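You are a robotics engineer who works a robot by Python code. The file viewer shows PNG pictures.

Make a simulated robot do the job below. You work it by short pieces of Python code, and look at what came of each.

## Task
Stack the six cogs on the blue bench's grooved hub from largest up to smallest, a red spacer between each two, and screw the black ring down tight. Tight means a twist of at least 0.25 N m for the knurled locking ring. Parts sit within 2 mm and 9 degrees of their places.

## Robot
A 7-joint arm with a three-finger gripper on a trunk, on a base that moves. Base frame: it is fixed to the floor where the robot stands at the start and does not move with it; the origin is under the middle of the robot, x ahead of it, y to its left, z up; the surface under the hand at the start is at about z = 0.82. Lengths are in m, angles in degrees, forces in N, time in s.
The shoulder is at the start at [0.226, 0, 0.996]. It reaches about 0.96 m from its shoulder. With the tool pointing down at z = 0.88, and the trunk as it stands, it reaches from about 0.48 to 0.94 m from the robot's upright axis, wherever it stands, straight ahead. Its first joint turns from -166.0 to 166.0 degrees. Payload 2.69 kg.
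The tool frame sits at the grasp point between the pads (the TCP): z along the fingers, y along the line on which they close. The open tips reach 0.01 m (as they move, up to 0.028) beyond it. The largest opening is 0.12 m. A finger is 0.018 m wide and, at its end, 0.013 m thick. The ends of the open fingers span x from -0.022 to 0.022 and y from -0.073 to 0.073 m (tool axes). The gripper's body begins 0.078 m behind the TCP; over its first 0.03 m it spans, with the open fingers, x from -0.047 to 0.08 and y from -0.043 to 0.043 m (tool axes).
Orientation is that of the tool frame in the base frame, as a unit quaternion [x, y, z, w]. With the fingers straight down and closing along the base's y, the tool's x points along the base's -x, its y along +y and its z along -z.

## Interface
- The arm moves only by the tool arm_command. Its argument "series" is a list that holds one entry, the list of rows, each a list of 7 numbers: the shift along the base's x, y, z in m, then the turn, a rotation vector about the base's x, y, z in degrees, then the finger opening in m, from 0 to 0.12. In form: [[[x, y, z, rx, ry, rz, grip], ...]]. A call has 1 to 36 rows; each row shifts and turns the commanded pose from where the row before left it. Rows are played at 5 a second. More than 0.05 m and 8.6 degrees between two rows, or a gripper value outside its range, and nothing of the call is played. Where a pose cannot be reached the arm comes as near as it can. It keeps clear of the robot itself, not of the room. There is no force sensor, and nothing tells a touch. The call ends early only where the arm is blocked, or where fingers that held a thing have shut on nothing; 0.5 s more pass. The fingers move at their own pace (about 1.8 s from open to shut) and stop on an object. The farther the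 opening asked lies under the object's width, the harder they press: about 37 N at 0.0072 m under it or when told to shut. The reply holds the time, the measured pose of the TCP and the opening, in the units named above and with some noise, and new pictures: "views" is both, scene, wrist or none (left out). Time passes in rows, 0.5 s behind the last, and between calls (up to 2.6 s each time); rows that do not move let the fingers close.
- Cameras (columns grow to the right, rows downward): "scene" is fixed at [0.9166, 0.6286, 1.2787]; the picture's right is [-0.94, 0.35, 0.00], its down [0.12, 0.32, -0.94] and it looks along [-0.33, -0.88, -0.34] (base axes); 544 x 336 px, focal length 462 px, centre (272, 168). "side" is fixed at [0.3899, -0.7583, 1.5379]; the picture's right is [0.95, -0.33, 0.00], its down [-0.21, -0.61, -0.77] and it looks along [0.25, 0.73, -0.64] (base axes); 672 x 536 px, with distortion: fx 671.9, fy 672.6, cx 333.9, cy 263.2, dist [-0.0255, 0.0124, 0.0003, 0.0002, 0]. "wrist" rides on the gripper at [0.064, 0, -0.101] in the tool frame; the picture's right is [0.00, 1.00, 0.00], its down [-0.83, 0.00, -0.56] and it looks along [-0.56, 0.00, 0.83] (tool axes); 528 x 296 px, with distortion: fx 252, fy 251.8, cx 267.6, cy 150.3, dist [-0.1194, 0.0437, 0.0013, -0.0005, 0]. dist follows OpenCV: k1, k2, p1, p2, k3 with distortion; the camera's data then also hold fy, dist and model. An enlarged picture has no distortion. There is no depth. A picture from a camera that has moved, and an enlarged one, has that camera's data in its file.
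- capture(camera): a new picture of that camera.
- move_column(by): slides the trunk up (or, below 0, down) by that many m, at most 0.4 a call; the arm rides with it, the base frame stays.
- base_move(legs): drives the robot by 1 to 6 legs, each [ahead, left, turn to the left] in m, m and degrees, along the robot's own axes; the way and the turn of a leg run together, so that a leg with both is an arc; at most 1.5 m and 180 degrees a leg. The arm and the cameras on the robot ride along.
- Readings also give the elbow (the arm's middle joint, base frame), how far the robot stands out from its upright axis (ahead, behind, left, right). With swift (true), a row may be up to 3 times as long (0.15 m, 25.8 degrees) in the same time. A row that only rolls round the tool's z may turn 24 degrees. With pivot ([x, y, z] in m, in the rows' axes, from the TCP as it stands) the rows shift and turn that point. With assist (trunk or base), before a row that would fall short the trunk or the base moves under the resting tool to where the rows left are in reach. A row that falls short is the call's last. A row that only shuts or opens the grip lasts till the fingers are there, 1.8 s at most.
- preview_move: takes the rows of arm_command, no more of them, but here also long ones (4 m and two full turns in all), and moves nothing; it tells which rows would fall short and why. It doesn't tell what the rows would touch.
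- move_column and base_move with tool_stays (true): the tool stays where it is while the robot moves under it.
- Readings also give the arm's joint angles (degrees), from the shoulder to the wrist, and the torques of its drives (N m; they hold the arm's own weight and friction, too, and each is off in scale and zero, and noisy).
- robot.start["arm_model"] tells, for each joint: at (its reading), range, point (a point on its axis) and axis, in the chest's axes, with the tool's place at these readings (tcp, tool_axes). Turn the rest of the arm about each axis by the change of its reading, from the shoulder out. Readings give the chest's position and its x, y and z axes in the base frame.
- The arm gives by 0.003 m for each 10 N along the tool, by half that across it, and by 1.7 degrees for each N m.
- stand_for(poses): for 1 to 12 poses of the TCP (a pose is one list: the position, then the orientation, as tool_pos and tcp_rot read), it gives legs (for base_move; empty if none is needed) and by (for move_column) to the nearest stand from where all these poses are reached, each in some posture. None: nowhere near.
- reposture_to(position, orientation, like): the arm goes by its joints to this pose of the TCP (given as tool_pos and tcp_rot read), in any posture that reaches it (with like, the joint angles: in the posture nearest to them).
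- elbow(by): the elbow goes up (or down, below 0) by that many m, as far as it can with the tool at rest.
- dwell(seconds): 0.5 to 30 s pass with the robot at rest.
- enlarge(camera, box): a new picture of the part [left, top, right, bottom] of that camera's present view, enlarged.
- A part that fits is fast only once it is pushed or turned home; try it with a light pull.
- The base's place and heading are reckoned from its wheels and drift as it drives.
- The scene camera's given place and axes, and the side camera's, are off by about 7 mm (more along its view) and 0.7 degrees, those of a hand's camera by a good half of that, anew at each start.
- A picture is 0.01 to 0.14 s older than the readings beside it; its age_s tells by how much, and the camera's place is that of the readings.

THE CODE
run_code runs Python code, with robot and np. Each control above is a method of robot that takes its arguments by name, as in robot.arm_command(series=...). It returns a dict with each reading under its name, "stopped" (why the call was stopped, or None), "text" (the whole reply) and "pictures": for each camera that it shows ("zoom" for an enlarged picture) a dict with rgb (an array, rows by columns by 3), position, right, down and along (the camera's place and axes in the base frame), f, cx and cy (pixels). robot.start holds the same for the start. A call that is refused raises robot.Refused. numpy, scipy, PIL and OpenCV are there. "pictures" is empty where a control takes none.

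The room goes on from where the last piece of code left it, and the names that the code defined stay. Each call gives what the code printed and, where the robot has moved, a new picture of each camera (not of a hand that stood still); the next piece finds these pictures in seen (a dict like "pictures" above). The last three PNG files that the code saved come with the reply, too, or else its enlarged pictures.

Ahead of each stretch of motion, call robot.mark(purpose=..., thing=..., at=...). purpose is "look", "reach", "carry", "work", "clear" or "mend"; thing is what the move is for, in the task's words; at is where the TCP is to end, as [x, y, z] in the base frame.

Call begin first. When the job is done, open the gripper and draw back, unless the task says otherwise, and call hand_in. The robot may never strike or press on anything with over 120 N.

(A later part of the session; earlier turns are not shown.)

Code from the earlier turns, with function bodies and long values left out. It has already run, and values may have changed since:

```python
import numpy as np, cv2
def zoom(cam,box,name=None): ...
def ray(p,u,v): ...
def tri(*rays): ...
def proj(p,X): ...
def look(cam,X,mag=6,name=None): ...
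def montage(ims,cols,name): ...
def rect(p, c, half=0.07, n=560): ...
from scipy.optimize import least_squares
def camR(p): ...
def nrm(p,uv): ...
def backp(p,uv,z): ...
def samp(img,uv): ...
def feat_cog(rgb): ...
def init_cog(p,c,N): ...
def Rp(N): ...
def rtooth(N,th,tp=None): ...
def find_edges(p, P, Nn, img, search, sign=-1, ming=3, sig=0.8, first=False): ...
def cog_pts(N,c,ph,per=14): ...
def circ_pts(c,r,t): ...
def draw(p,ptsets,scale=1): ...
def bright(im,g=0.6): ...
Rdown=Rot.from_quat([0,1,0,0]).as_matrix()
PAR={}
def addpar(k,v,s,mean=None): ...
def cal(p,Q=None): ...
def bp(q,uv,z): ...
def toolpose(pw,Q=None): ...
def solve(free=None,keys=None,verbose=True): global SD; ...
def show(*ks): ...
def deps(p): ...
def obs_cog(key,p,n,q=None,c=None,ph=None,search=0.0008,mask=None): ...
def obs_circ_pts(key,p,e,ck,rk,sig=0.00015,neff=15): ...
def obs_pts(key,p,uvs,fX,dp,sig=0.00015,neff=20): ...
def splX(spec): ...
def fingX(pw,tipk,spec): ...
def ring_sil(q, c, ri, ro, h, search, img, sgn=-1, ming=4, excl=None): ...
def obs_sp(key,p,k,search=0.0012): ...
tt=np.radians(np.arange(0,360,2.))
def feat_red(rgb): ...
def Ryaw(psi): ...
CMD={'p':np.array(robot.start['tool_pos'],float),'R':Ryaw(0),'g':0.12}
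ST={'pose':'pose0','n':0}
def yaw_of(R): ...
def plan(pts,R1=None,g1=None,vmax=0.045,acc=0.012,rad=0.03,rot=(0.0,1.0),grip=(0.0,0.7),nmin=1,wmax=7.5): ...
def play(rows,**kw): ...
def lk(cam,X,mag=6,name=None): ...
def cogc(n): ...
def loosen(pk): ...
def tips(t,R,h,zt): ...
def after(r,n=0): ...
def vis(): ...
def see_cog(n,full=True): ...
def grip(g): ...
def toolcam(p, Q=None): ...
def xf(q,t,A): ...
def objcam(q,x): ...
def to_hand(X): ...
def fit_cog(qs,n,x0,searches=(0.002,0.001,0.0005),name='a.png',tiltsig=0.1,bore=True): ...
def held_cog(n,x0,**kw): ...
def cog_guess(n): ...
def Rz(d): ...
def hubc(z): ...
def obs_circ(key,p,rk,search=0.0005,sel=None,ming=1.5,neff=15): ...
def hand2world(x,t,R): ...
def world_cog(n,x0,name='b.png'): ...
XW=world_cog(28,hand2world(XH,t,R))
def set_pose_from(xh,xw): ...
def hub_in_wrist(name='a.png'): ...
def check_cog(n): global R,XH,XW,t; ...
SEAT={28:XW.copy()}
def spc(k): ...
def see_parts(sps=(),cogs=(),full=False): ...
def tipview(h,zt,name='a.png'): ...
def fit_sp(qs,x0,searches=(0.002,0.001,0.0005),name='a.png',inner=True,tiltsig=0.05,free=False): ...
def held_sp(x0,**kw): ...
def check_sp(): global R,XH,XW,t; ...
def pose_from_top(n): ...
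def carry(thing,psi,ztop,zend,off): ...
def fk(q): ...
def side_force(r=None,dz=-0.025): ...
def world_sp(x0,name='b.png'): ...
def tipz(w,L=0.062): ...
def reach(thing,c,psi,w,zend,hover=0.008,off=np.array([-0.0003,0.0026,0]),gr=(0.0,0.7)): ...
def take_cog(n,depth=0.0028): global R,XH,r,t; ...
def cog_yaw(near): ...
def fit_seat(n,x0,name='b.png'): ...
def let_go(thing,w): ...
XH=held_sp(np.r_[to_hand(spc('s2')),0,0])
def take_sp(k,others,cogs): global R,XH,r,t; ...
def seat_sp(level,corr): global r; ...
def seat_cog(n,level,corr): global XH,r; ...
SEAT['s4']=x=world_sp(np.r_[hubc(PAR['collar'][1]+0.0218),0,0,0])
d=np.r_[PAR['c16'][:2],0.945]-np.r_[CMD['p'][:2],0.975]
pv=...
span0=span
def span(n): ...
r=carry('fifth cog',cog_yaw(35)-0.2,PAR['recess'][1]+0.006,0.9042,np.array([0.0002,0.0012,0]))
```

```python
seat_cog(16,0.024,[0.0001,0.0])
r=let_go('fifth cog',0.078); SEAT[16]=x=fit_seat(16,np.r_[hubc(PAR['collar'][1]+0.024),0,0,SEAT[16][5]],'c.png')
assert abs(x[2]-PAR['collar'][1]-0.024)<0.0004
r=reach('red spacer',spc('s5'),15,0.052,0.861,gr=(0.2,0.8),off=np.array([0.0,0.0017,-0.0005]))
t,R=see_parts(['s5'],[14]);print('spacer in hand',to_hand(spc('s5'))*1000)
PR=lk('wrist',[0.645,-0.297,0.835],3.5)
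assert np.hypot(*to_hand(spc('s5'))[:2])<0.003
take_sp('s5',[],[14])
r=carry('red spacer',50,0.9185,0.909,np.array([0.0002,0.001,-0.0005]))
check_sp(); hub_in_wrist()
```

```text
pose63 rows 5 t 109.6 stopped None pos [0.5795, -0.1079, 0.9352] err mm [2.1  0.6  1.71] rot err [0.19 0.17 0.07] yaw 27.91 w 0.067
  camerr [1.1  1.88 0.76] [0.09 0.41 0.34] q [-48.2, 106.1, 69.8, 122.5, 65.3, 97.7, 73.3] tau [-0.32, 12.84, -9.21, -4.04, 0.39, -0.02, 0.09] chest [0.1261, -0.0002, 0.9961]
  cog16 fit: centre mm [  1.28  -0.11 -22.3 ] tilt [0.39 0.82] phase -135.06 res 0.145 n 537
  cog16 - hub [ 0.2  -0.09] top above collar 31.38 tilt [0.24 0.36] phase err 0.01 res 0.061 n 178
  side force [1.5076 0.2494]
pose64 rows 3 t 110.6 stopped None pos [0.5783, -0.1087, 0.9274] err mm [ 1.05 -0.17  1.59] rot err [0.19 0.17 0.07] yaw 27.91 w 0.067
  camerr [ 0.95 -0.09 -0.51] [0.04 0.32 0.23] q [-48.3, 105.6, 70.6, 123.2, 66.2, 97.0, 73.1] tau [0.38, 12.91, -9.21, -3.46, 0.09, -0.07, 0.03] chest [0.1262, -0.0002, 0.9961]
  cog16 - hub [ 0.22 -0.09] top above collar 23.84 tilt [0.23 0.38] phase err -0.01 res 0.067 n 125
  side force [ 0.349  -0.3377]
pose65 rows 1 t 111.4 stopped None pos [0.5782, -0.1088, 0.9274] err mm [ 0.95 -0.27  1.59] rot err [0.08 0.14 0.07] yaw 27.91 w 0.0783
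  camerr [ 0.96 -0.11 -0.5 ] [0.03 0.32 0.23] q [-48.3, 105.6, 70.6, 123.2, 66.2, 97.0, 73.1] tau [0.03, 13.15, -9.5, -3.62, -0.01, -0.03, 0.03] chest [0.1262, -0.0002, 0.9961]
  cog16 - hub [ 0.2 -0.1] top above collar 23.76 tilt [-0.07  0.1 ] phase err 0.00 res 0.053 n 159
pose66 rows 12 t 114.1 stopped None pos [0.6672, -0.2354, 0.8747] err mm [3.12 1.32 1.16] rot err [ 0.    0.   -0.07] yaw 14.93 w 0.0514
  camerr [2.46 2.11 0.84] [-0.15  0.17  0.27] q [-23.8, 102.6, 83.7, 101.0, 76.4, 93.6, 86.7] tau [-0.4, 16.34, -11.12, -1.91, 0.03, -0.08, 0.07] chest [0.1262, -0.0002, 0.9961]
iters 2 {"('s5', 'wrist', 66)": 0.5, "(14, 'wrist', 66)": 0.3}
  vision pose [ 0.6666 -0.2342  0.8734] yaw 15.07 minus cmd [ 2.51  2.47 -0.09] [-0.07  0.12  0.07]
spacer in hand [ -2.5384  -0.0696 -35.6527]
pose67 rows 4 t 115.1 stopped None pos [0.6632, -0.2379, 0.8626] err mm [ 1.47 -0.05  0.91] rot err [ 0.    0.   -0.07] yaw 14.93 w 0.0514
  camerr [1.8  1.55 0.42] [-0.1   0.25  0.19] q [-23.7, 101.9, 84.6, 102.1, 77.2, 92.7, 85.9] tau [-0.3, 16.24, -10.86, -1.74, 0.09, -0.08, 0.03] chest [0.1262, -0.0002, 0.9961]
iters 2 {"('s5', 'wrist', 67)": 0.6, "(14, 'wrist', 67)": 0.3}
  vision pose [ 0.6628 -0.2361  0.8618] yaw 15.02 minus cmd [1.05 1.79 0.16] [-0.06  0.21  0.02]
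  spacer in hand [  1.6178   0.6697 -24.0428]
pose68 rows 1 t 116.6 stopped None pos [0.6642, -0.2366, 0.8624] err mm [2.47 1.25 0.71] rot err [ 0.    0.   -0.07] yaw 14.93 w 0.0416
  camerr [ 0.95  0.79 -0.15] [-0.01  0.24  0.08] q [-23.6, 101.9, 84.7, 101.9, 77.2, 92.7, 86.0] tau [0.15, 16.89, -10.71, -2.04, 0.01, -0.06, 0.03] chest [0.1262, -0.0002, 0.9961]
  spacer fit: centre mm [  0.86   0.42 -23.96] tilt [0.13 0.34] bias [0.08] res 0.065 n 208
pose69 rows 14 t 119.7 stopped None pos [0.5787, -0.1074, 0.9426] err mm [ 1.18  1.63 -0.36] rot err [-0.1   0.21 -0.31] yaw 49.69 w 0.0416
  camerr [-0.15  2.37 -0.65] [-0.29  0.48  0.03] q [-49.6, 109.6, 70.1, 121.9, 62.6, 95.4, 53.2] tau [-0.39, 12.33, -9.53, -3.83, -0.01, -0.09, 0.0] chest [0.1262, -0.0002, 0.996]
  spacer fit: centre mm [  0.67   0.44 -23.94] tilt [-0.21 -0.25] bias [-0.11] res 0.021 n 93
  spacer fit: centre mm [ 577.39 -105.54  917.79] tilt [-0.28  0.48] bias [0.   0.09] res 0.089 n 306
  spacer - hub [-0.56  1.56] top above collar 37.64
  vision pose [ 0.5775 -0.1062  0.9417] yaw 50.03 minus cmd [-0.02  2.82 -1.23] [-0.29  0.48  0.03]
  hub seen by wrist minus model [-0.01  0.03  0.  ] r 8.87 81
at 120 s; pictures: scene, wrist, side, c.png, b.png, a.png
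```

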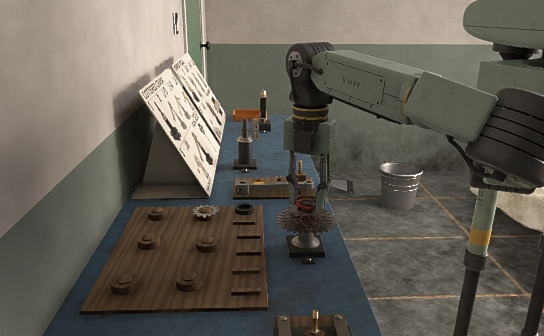

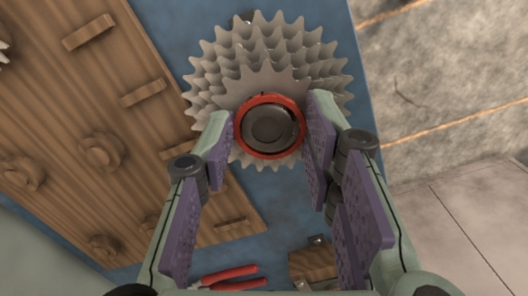

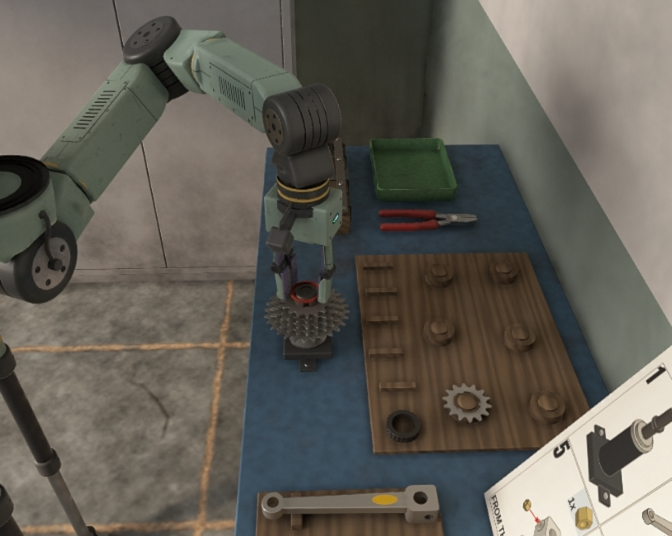

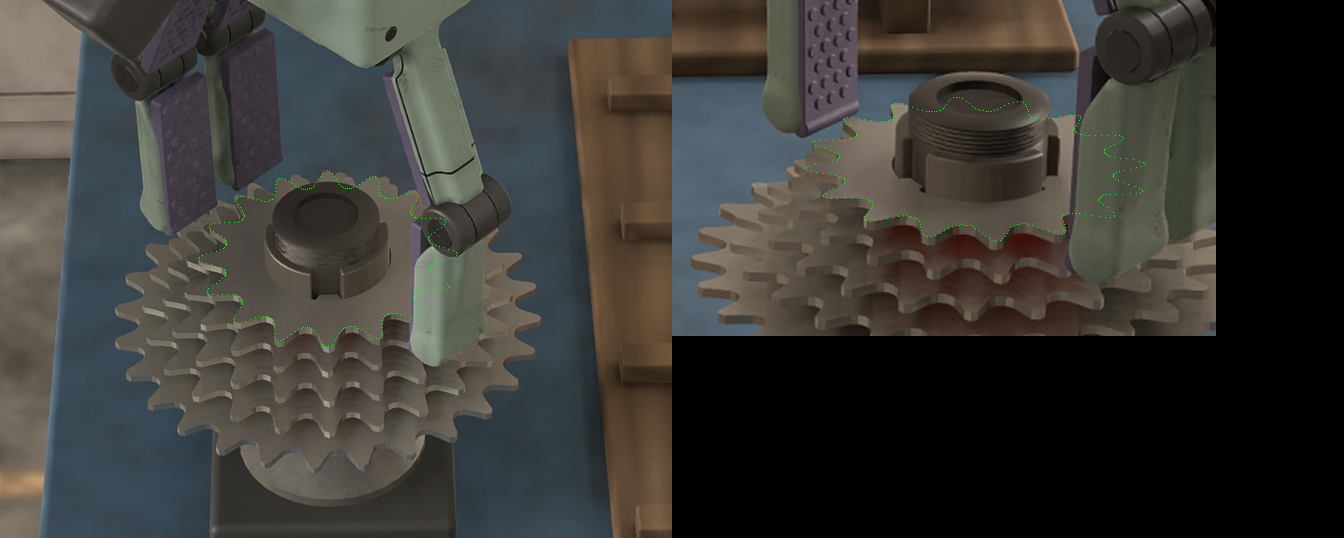

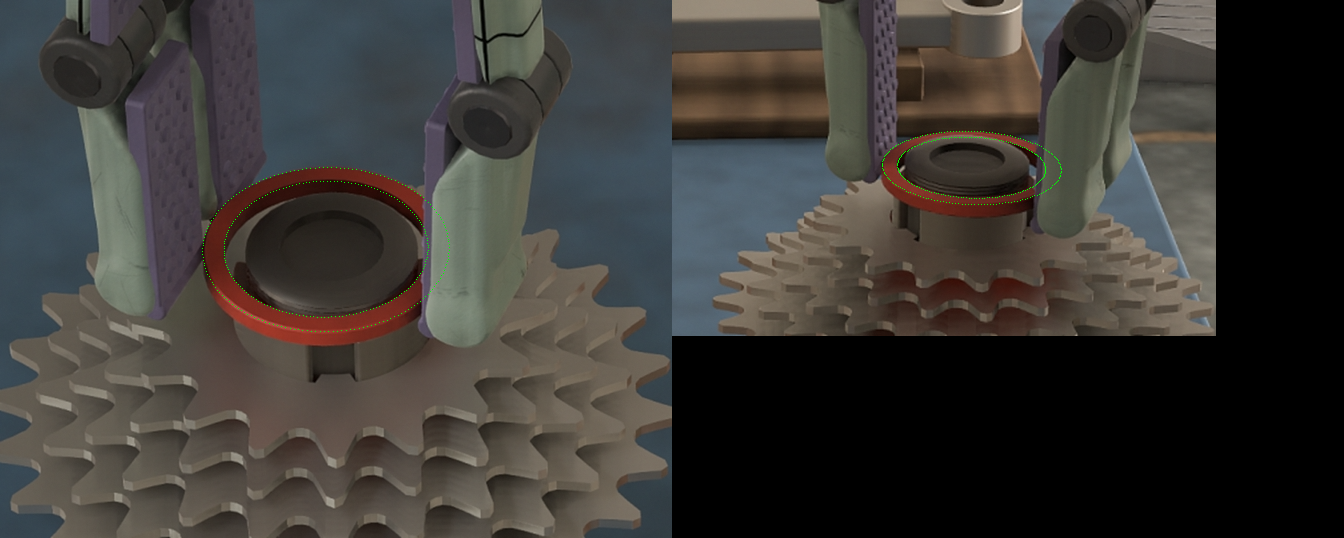

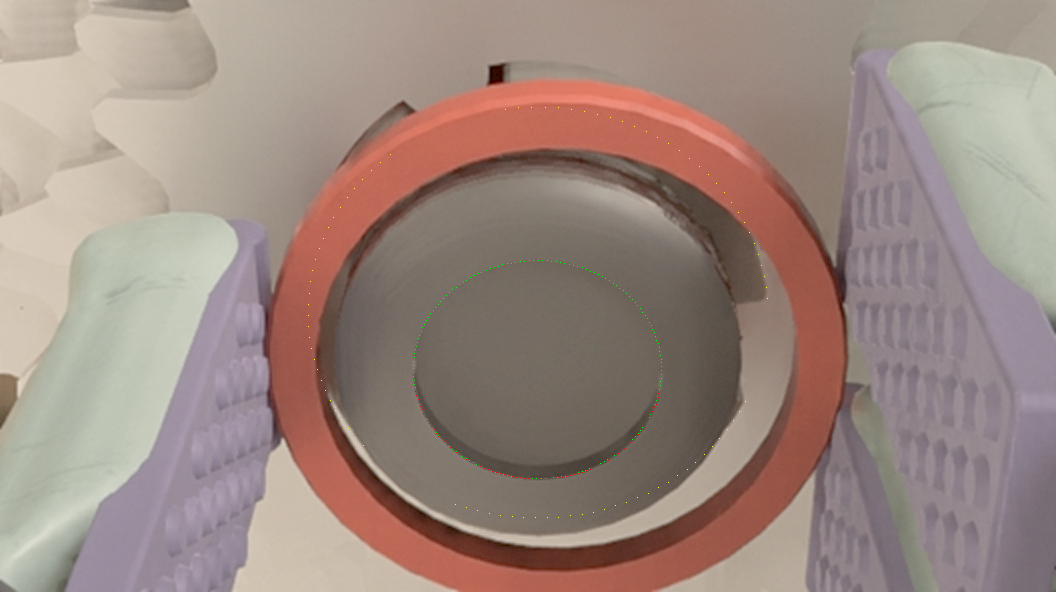

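```python
g=CMD['g']
r=play([[0.0005,-0.0014,-0.0012,0,0,0,g]]); check_sp()
e=PAR['hub']-XW[:2]; assert np.linalg.norm(e)<0.0009
h0=XH.copy(); dz=PAR['collar'][1]+0.0238+0.028+XH[2]-XW[2]
r=play([[e[0],e[1],-0.0004,0,0,0,g]]+[[0,0,(dz+0.0004)*f,0,0,0,g] for f in (0.15,0.3,0.3,0.25)]); check_sp(); print(side_force())
assert XW[2]-PAR['collar'][1]<0.0297 and np.abs(XW[3:5]).max()<0.04
r=let_go('red spacer',0.052)
SEAT['s5']=x=world_sp(np.r_[hubc(PAR['collar'][1]+0.0272),0,0,0])
assert abs(x[2]-PAR['collar'][1]-0.0272)<0.0005
print(span(14))
r=reach('smallest cog',cogc(14),6.5,0.071,0.865,off=np.array([0.0007,0.0022,0]))
t,R=see_cog(14,False)
```

```text
pose70 rows 1 t 120.3 stopped None pos [0.5791, -0.109, 0.9403] err mm [ 1.08  1.43 -1.46] rot err [-0.1   0.21 -0.31] yaw 49.69 w 0.0416
  camerr [ 0.16  1.51 -0.9 ] [-0.25  0.31  0.13] q [-49.2, 109.6, 70.4, 121.8, 62.8, 95.2, 53.0] tau [0.11, 12.62, -8.75, -4.21, 0.09, -0.08, 0.03] chest [0.1262, -0.0002, 0.996]
  spacer fit: centre mm [  0.65   0.47 -23.92] tilt [-0.4  -0.14] bias [-0.1] res 0.022 n 106
  spacer fit: centre mm [ 578.28 -107.79  916.41] tilt [-0.46  0.52] bias [0.06 0.16] res 0.081 n 277
  spacer - hub [ 0.33 -0.68] top above collar 36.26
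  vision pose [ 0.5784 -0.1085  0.9403] yaw 50.13 minus cmd [ 0.33  1.95 -1.43] [-0.25  0.31  0.13]
pose71 rows 5 t 121.6 stopped None pos [0.5794, -0.1086, 0.9335] err mm [1.71 1.15 0.11] rot err [-0.1   0.21 -0.2 ] yaw 49.80 w 0.0416
  camerr [0.89 0.91 0.83] [-0.22  0.42  0.03] q [-49.4, 109.1, 71.3, 122.4, 63.6, 94.6, 52.9] tau [0.22, 12.87, -8.65, -3.79, 0.28, -0.08, -0.03] chest [0.1261, -0.0002, 0.9961]
  spacer fit: centre mm [  0.69   0.48 -24.02] tilt [-0.35 -0.43] bias [-0.13] res 0.036 n 90
  spacer fit: centre mm [ 578.14 -106.97  908.56] tilt [-0.37  0.35] bias [0.06 0.15] res 0.056 n 190
  spacer - hub [0.19 0.13] top above collar 28.40
  vision pose [ 0.5782 -0.1077  0.9326] yaw 50.03 minus cmd [ 0.55  2.03 -0.81] [-0.22  0.42  0.03]
[ 1.0805 -0.1887]
pose72 rows 1 t 122.1 stopped None pos [0.5795, -0.1086, 0.9334] err mm [1.81 1.15 0.01] rot err [-0.1   0.21 -0.2 ] yaw 49.80 w 0.0516
  camerr [0.94 0.96 0.77] [-0.19  0.38  0.04] q [-49.4, 109.1, 71.3, 122.5, 63.6, 94.6, 52.8] tau [0.17, 12.84, -9.25, -3.91, 0.0, -0.05, 0.06] chest [0.1262, -0.0002, 0.996]
  spacer fit: centre mm [ 577.95 -106.94  907.02] tilt [-0.58  0.03] bias [0.02 0.12] res 0.044 n 238
  spacer - hub [0.   0.16] top above collar 26.86
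(np.float64(0.060330366450466216), 0.0007)
pose73 rows 17 t 125.9 stopped None pos [0.7343, -0.2982, 0.8764] err mm [0.75 0.24 1.32] rot err [-0.01  0.23 -0.08] yaw 6.42 w 0.0695
  camerr [-0.1   1.47 -0.02] [0.1  0.24 0.19] q [-9.9, 101.6, 86.6, 79.1, 79.2, 95.5, 103.6] tau [-0.49, 19.82, -10.59, -1.37, 0.04, -0.11, 0.02] chest [0.1262, -0.0002, 0.996]
  res [np.float64(0.025), np.float64(0.026), np.float64(0.032), np.float64(0.023)]
  vision pose [ 0.7334 -0.2968  0.8749] yaw 6.56 minus cmd [-0.19  1.61 -0.13] [0.14 0.32 0.06]
  cog in tool [-1.12  0.39 32.82]
at 126 s; pictures: scene, wrist, side, b.png, a.png
```

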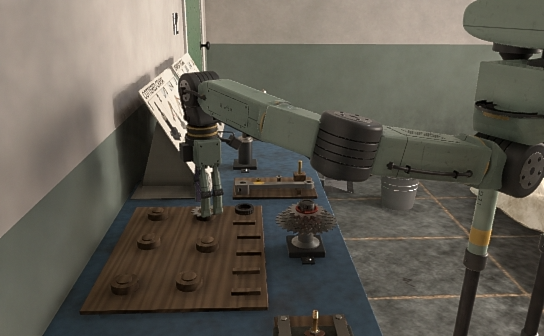

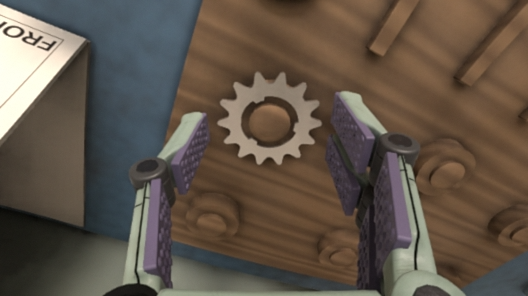

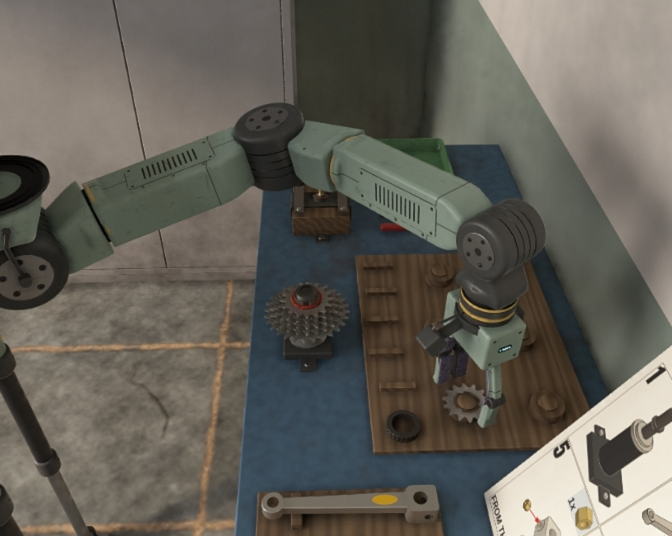

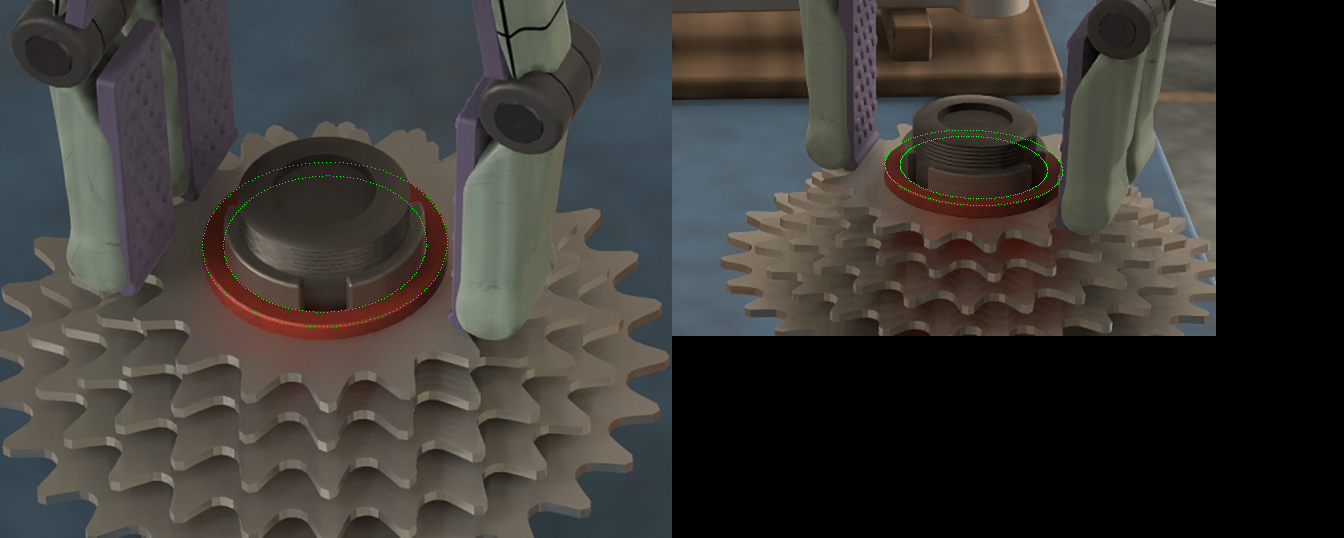

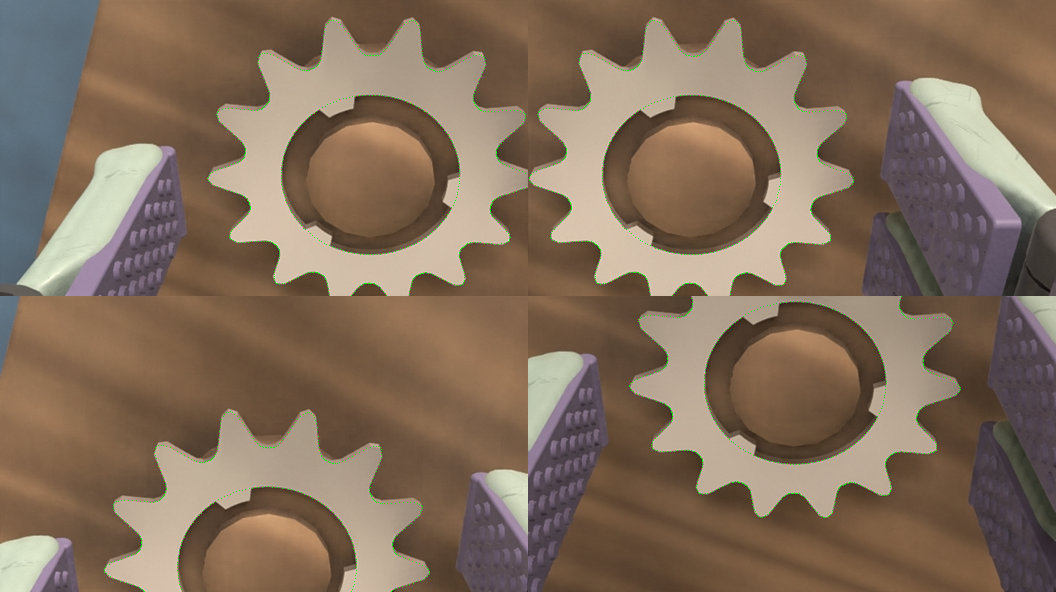

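```python
take_cog(14,0.0038)
assert 0.056<r['gripper_width']<0.062 and np.abs(XH[3:5]).max()<0.025
r=carry('smallest cog',cog_yaw(50)-0.15,PAR['recess'][1]+0.006,0.9095,np.array([0.0003,0.0018,0]))
ph=check_cog(14); hub_in_wrist()
```

```text
pose74 rows 4 t 126.9 stopped None pos [0.7364, -0.2976, 0.8653] err mm [1.76 1.   0.42] rot err [-0.01  0.11 -0.08] yaw 6.42 w 0.0695
  camerr [0.14 1.24 0.38] [0.08 0.22 0.14] q [-10.0, 100.8, 87.3, 79.2, 79.8, 94.8, 103.7] tau [0.18, 20.01, -10.33, -1.36, 0.06, -0.07, 0.02] chest [0.1262, -0.0002, 0.996]
  res [np.float64(0.025), np.float64(0.025), np.float64(0.038), np.float64(0.031)]
  vision pose [ 0.7351 -0.2966  0.8649] yaw 6.58 minus cmd [0.47 2.02 0.06] [0.15 0.31 0.08]
  cog in tool [ 0.7   0.36 22.83]
  tips below top at contact 3.6046011003593343
pose75 rows 1 t 128.1 stopped None pos [0.7363, -0.2977, 0.8653] err mm [1.66 0.9  0.42] rot err [-0.01  0.11 -0.08] yaw 6.42 w 0.0603
  camerr [0.14 1.2  0.38] [0.06 0.22 0.14] q [-10.0, 100.8, 87.2, 79.3, 79.8, 94.8, 103.6] tau [-0.08, 20.37, -10.55, -1.58, 0.04, -0.02, 0.06] chest [0.1262, -0.0002, 0.996]
  cog14 fit: centre mm [ -0.61   0.18 -22.89] tilt [ 0.07 -0.38] phase -38.64 res 0.021 n 730
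  marker z 0.02704398167832615
pose76 rows 17 t 132.0 stopped None pos [0.5797, -0.1079, 0.9504] err mm [1.53 0.64 1.86] rot err [ 0.1  -0.21  0.1 ] yaw 51.54 w 0.0603
  camerr [-0.18  3.11  0.62] [-0.23  0.06  0.34] q [-49.6, 110.5, 69.5, 121.3, 62.0, 95.7, 51.7] tau [-0.24, 12.4, -9.08, -4.22, 0.0, -0.06, 0.03] chest [0.1267, -0.0003, 0.9946]
  cog14 fit: centre mm [ -0.61   0.18 -22.98] tilt [ 0.07 -0.47] phase -38.62 res 0.031 n 670
  cog14 fit: centre mm [ 577.93 -107.38  926.15] tilt [ 0.18 -0.2 ] phase 13.05 res 0.045 n 395
  cog - hub [-0.02 -0.28] top above collar 46.00 phase err 0.10
  vision pose [ 0.5785 -0.1069  0.9491] yaw 51.70 minus cmd [0.29 1.63 0.6 ] [-0.24  0.04  0.26]
  hub seen by wrist minus model [-0.06 -0.1   0.  ] r 8.94 81
at 132 s; pictures: scene, wrist, side, c.png, b.png, a.png
```

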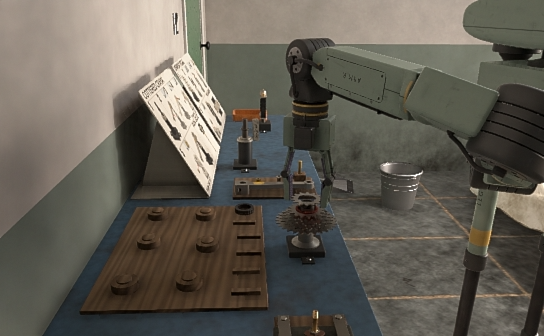

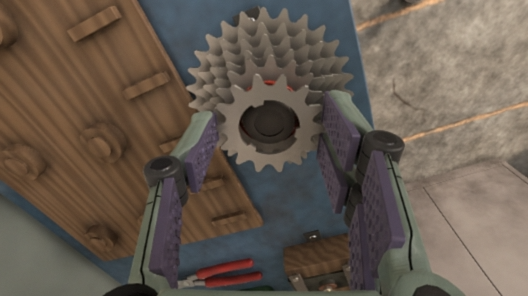

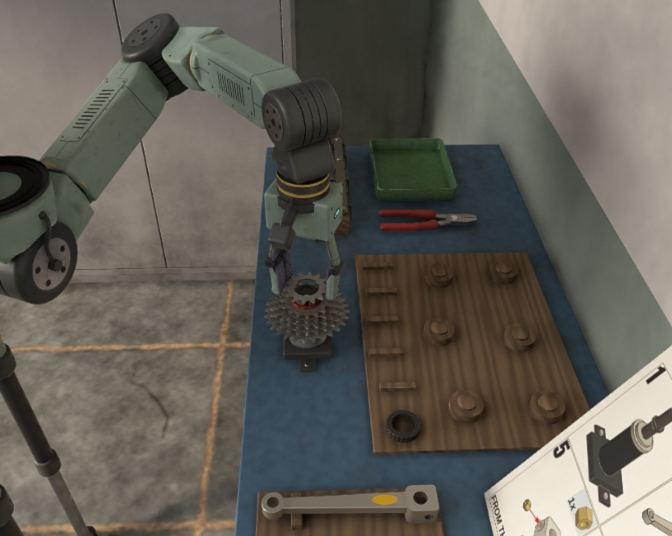

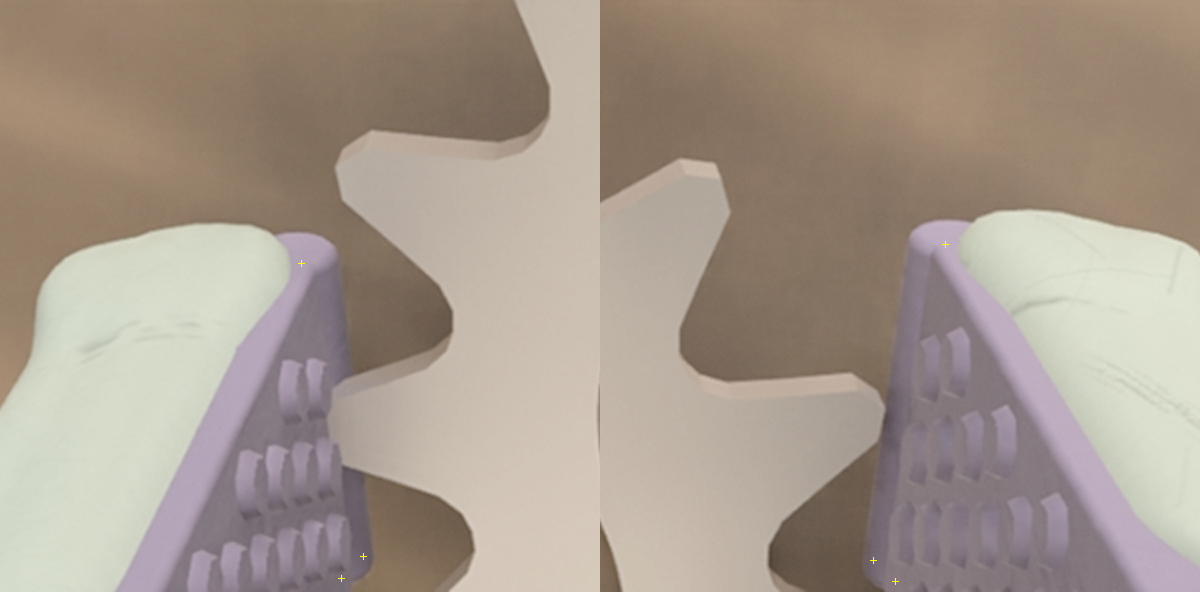

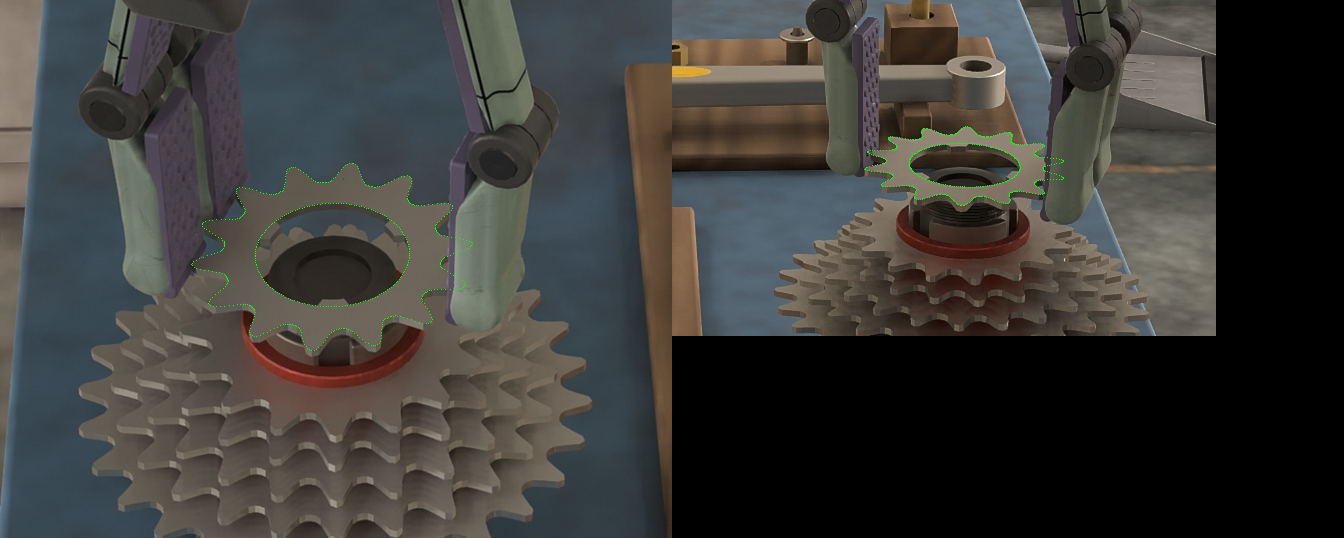

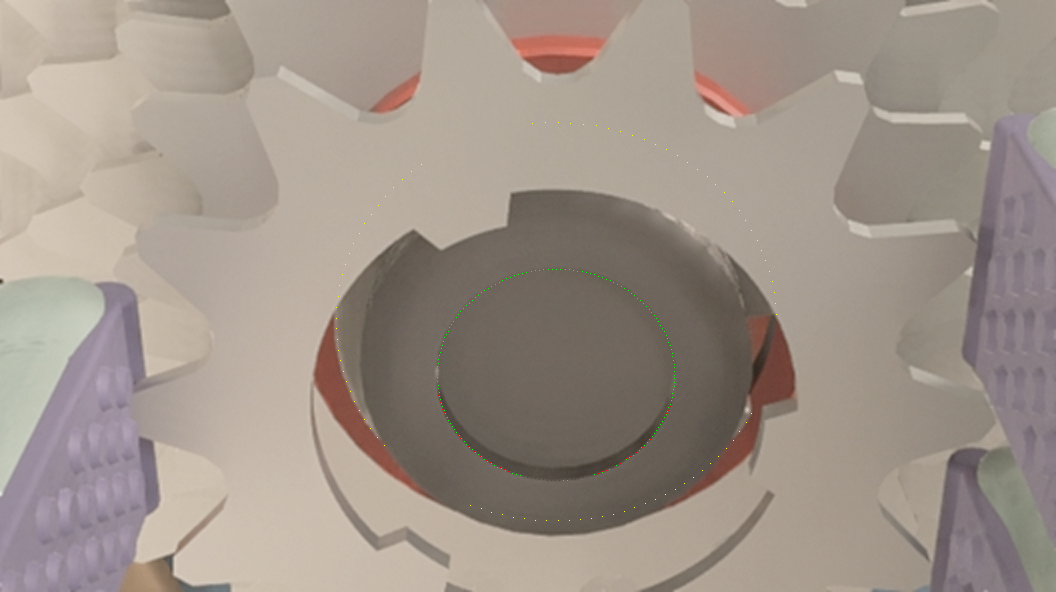

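```python
h0=XH.copy(); dz=PAR['collar'][1]+0.0290-XW[2]; c=np.array([0,0.0001,0]); ph=XW[5]
r=play(plan([CMD['p']+c+[0,0,-0.002],CMD['p']+c+[0,0,dz]],acc=0.002,vmax=0.004))
SEAT[14]=x=fit_seat(14,np.r_[hubc(PAR['collar'][1]+0.0293),0,0,ph]); print(side_force())
assert x[2]-PAR['collar'][1]<0.0304 and np.abs(x[3:5]).max()<0.03
r=let_go('smallest cog',0.070); SEAT[14]=x=fit_seat(14,np.r_[hubc(PAR['collar'][1]+0.0292),0,0,ph])
RI=0.015
def fit_ring(qs,x0,name='a.png',searches=(0.002,0.001,0.0004),freer=False,tiltw=3):
    x=np.r_[x0[:5],RI]
    for s in searches:
        E=[]
        for q in qs:
            qo=objcam(q,x); P,Nn=circ_pts(np.zeros(3),x[5],tt); e,ok=find_edges(qo,P,Nn,q['rgb'],s,0,0.8); E.append(e[ok])
        fn=lambda y:np.r_[np.concatenate([np.hypot(*bp(objcam(q,y),e,0)[:,:2].T)-y[5] for q,e in zip(qs,E)])*1000,y[3:5]*tiltw,np.tile((y[5]-RI)*(0 if freer else 1000),200)]
        o=least_squares(fn,x,loss='cauchy',f_scale=s*200,x_scale=[.001]*3+[.05]*2+[.001]); x=o.x
    print(f'  ring fit: centre mm {(x[:3]*1000).round(2)} tilt {np.degrees(x[3:5]).round(2)} r {x[5]*1000:.2f} res {np.median(np.abs(o.fun[:-202])):.3f} n {len(o.fun)-202}')
    if name: montage([draw(dict(rgb=bright(q['rgb'])),[(proj(objcam(q,x),circ_pts([0,0,z],r_,tt)[0]),(0,255,0)) for r_,z in ((x[5],0),(0.0215,0),(0.0215,-0.011))]) for q in qs],2,name)
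    return x
c=np.array([0.6448,-0.2968,0.837])
XR=fit_ring([cal(lk('side',c,8)),cal(lk('scene',c,9)),cal(PR)],np.r_[c,0,0],freer=True)
```

```text
pose77 rows 7 t 133.6 stopped None pos [0.5786, -0.1071, 0.933] err mm [0.43 1.34 1.46] rot err [ 0.1  -0.21  0.1 ] yaw 51.54 w 0.0603
  camerr [1.37 1.93 0.83] [-0.19 -0.05  0.26] q [-49.7, 109.4, 71.3, 122.6, 63.8, 94.3, 51.3] tau [-0.49, 12.13, -8.83, -3.65, 0.24, -0.2, 0.06] chest [0.1267, -0.0003, 0.9946]
  cog14 - hub [ 0.27 -0.12] top above collar 29.09 tilt [-0.36  0.58] phase err 0.24 res 0.067 n 179
[ 1.141  -0.3174]
pose78 rows 1 t 134.5 stopped None pos [0.5786, -0.1071, 0.9329] err mm [0.43 1.34 1.36] rot err [ 0.1  -0.21  0.1 ] yaw 51.54 w 0.0701
  camerr [1.38 1.93 0.73] [-0.19 -0.05  0.27] q [-49.7, 109.4, 71.3, 122.7, 63.8, 94.3, 51.3] tau [0.1, 12.5, -9.33, -3.82, -0.03, -0.06, 0.0] chest [0.1267, -0.0003, 0.9946]
  cog14 - hub [ 0.21 -0.09] top above collar 29.01 tilt [-0.09  0.07] phase err 0.47 res 0.056 n 198
  ring fit: centre mm [ 645.11 -297.08  837.09] tilt [ 0.09 -0.05] r 15.03 res 0.020 n 529
at 135 s; pictures: scene, wrist, side, b.png, a.png
```

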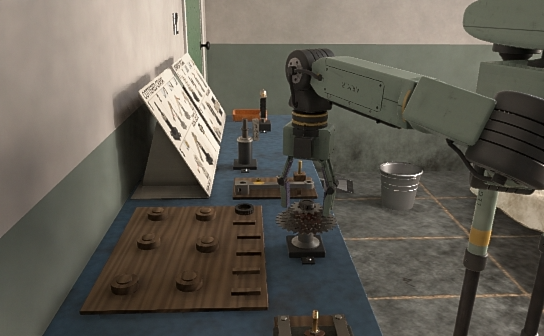

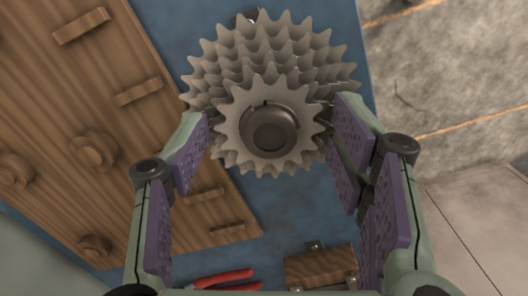

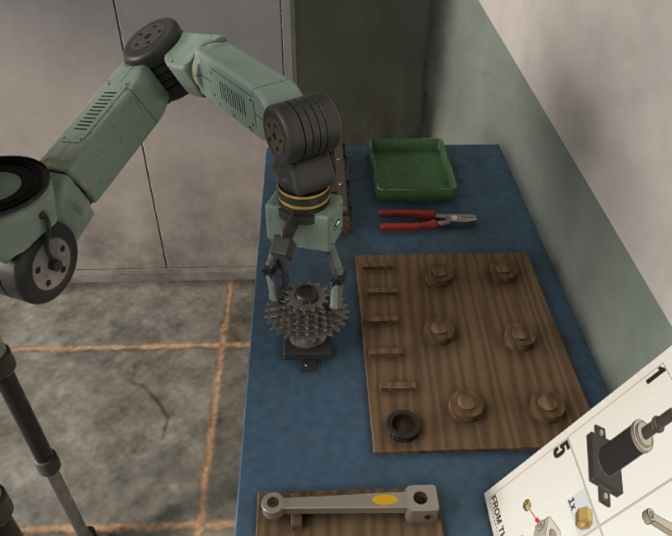

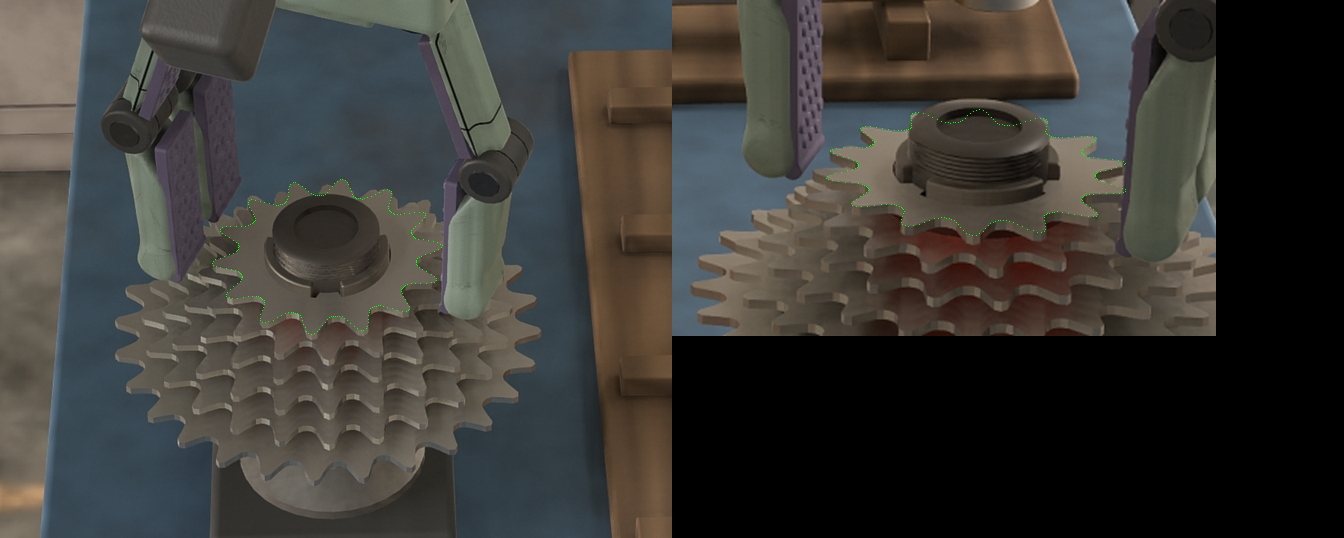

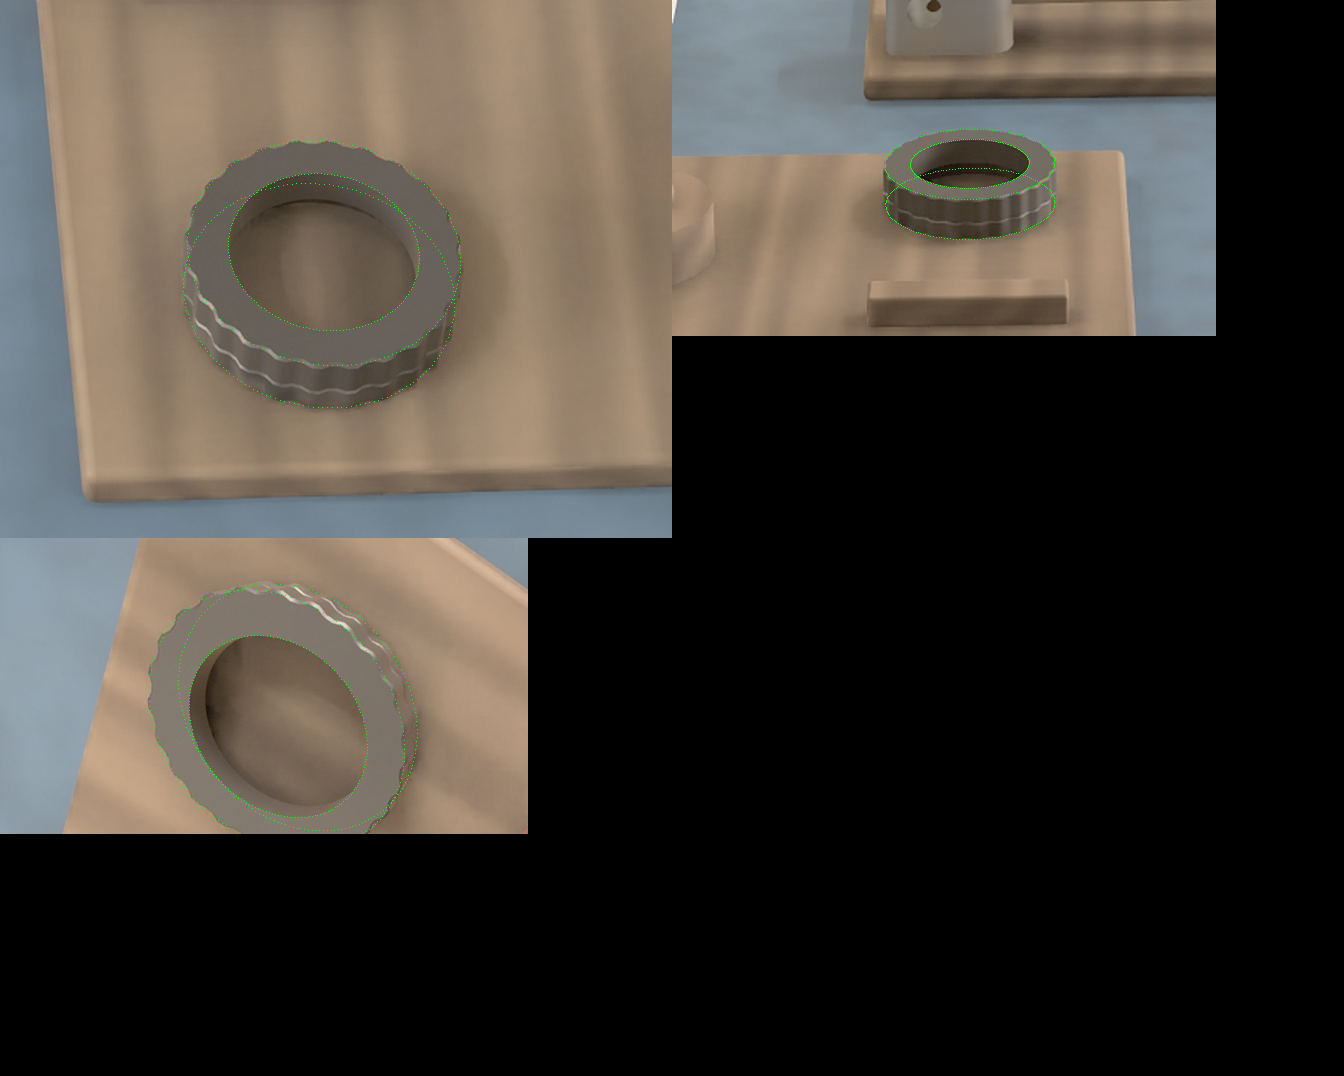

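```python
tgt=np.r_[XR[:2],XR[2]+0.0272+0.008]-[0.0007,0.002,0]; p=CMD['p']
robot.mark(purpose='reach',thing='black ring',at=[float(tgt[0]),float(tgt[1]),0.857])
rows=plan([np.r_[p[:2],0.975],np.r_[tgt[:2],0.945],tgt],Ryaw(155),0.054,rad=0.03,rot=(0.06,0.99),grip=(0.3,0.8),acc=0.009,vmax=0.025,wmax=8.4)
print(len(rows),robot.preview_move(series=[[[float(v) for v in w] for w in rows]])['text'])
r=play(rows); t,R=vis()
def held_ring(x0,**kw):
    t,R=toolpose(ST['pw']); c=t+R@Rdown.T@x0[:3]
    return fit_ring([toolcam(lk('wrist',c,3.4))],x0,**kw)
XH=held_ring(np.r_[to_hand(XR[:3]),0,0],tiltw=30)
```

```text
20 every row is in reach
pose79 rows 20 t 138.9 stopped None pos [0.6466, -0.2986, 0.8722] err mm [ 2.19  0.48 -0.09] rot err [ 0.17 -0.27  0.04] yaw 155.04 w 0.0553
  camerr [ 1.55  0.51 -2.33] [ 0.03 -0.25  0.36] q [-14.9, 108.9, 90.1, 97.7, 71.4, 87.5, -57.4] tau [-0.37, 16.76, -10.92, -2.57, 0.12, -0.16, 0.03] chest [0.1267, 0.0005, 0.997]
  vision pose [ 0.646  -0.2986  0.87  ] yaw 155.36 minus cmd [ 1.55  0.51 -2.33] [ 0.03 -0.25  0.36]
  ring fit: centre mm [  0.35  -0.13 -34.16] tilt [ 0.11 -0.2 ] r 15.00 res 0.010 n 180
at 139 s; pictures: scene, wrist, side, a.png
```

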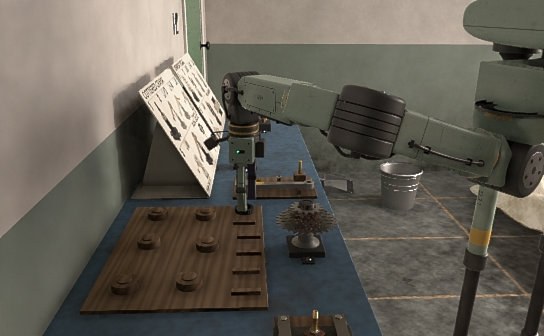

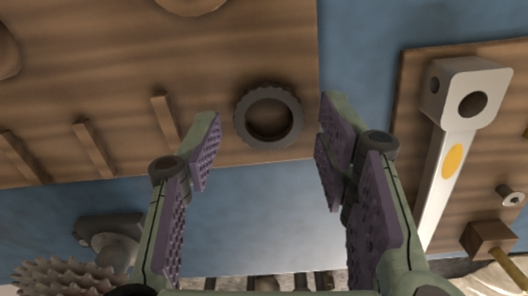

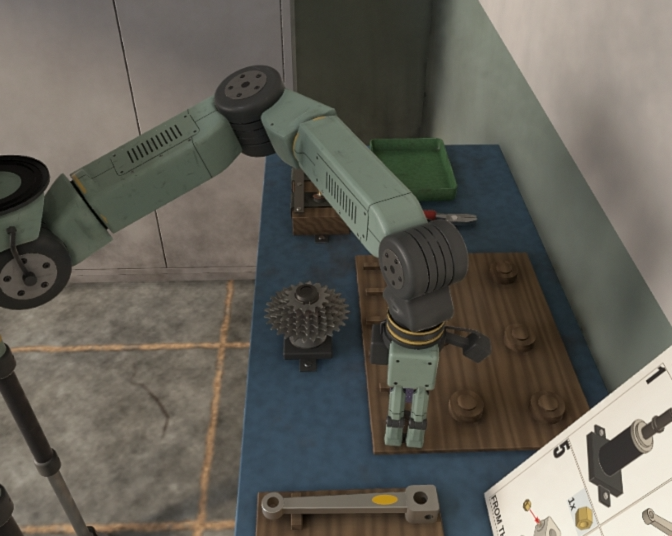

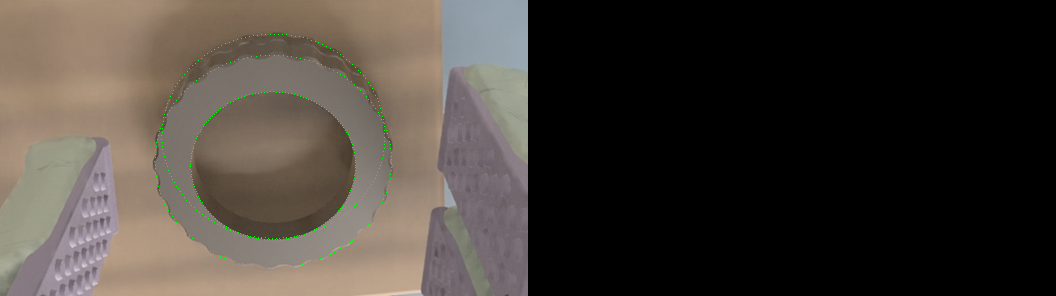

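```python
RI=0.01503
d=R@Rdown.T@(XH[:3]-[0,0.0003,-0.0198])
r=play(plan([CMD['p']+d],acc=0.005)); XH=held_ring(np.array([0,0.0003,-0.0198,0,0]),tiltw=30)
assert np.hypot(*XH[:2])<0.002 and abs(XH[2]+0.0198)<0.0015
r=grip(0.034); XH=held_ring(XH,tiltw=30)
assert 0.039<r['gripper_width']<0.044
psi=253
tgt=hubc(PAR['recess'][1]+0.007+0.0025)-Rz(psi)@XH[:3]-np.array([0.0003,0.0018,0]); p=CMD['p']
robot.mark(purpose='carry',thing='black ring',at=[float(tgt[0]),float(tgt[1]),float(tgt[2]-0.004)])
rows=plan([np.r_[p[:2],0.955],np.r_[tgt[:2],0.985],tgt],Ryaw(psi),rad=0.04,rot=(0.03,0.97),vmax=0.025,acc=0.006,wmax=8.4)
pv=robot.preview_move(series=[[[float(v) for v in w] for w in rows]])['text'];print(pv); assert pv.startswith('every')
r=play(rows)
def check_ring(name='b.png'):
    global XH,XW,t,R
    XH=held_ring(XH,tiltw=10); t,R=toolpose(ST['pw']); x0=hand2world(XH,t,R)
    XW=fit_ring([cal(lk('side',x0[:3],8)),cal(lk('scene',x0[:3],9))],x0,name=name)
    print('  ring - hub',((XW[:2]-PAR['hub'])*1000).round(2),'top above collar %.2f'%((XW[2]-PAR['collar'][1])*1000))
    PAR[ST['pose']][:3]+=XW[:3]-x0[:3]; t,R=vis()
check_ring(); hub_in_wrist('c.png'); print(r['text'])
```

```text
pose80 rows 4 t 140.1 stopped None pos [0.6451, -0.2974, 0.8575] err mm [ 0.77  1.13 -0.43] rot err [ 0.17 -0.27  0.04] yaw 155.04 w 0.0553
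  camerr [ 3.6   2.27 -0.57] [ 0.11 -0.39  0.31] q [-15.0, 108.0, 91.3, 98.5, 72.5, 86.3, -57.7] tau [-0.14, 16.82, -10.81, -2.93, 0.08, -0.12, 0.01] chest [0.1267, 0.0005, 0.997]
  ring fit: centre mm [  0.22   1.01 -20.09] tilt [ 0.11 -0.24] r 15.03 res 0.008 n 180
pose81 rows 1 t 141.1 stopped None pos [0.645, -0.2974, 0.8575] err mm [ 0.67  1.13 -0.43] rot err [ 0.09 -0.14  0.04] yaw 155.04 w 0.0426
  camerr [ 3.59  2.23 -0.57] [ 0.09 -0.38  0.31] q [-15.0, 108.0, 91.3, 98.5, 72.5, 86.2, -57.7] tau [0.18, 17.44, -10.44, -3.09, 0.05, -0.03, 0.02] chest [0.1267, 0.0005, 0.997]
  ring fit: centre mm [  0.35   0.33 -19.98] tilt [ 0.04 -0.21] r 15.03 res 0.008 n 180
every row is in reach
pose82 rows 20 t 145.4 stopped None pos [0.579, -0.1077, 0.949] err mm [ 1.56  0.78 -0.13] rot err [-0.   -0.    0.01] yaw -106.99 w 0.0426
  camerr [2.45 2.86 0.07] [ 0.18 -0.04  0.4 ] q [-50.1, 111.5, 70.0, 121.3, 61.3, 94.6, -149.4] tau [-0.45, 12.37, -9.29, -4.03, 0.12, -0.14, 0.06] chest [0.1267, 0.0005, 0.9966]
  ring fit: centre mm [  0.38   0.35 -19.99] tilt [ 0.11 -0.27] r 15.03 res 0.013 n 165
  ring fit: centre mm [ 578.08 -107.33  929.08] tilt [-0.11 -0.14] r 15.03 res 0.029 n 356
  ring - hub [ 0.13 -0.22] top above collar 48.93
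  vision pose [ 0.5778 -0.1069  0.9491] yaw -106.60 minus cmd [ 0.4   1.55 -0.05] [ 0.18 -0.04  0.4 ]
  hub seen by wrist minus model [-0.08 -0.01  0.  ] r 8.88 72
clock: 145.4
tool_pos: [0.579, -0.1077, 0.949]
tcp_rot: [0.804, 0.595, 0.0, 0.0]
gripper_width: 0.0426
joint angles: [-50.1, 111.5, 70.0, 121.3, 61.3, 94.6, -149.4]
joint torques: [-0.45, 12.37, -9.29, -4.03, 0.12, -0.14, 0.06]
elbow: [0.4652, 0.2334, 1.1376]
joints allow a turn about the tool's z of: [330.0, -30.0]
trunk travel left (down, up): [-0.573, 0.04]
robot x, y, heading: [0.0006, 0.0014, -0.1]
stands out: [0.626, 0.306, 0.306, 0.306]
chest position: [0.1267, 0.0005, 0.9966]
chest axes: [[1.0, 0.0, 0.0], [0.0, 1.0, 0.0], [0.0, 0.0, 1.0]]
at 145 s; pictures: scene, wrist, side, a.png, b.png, c.png
```

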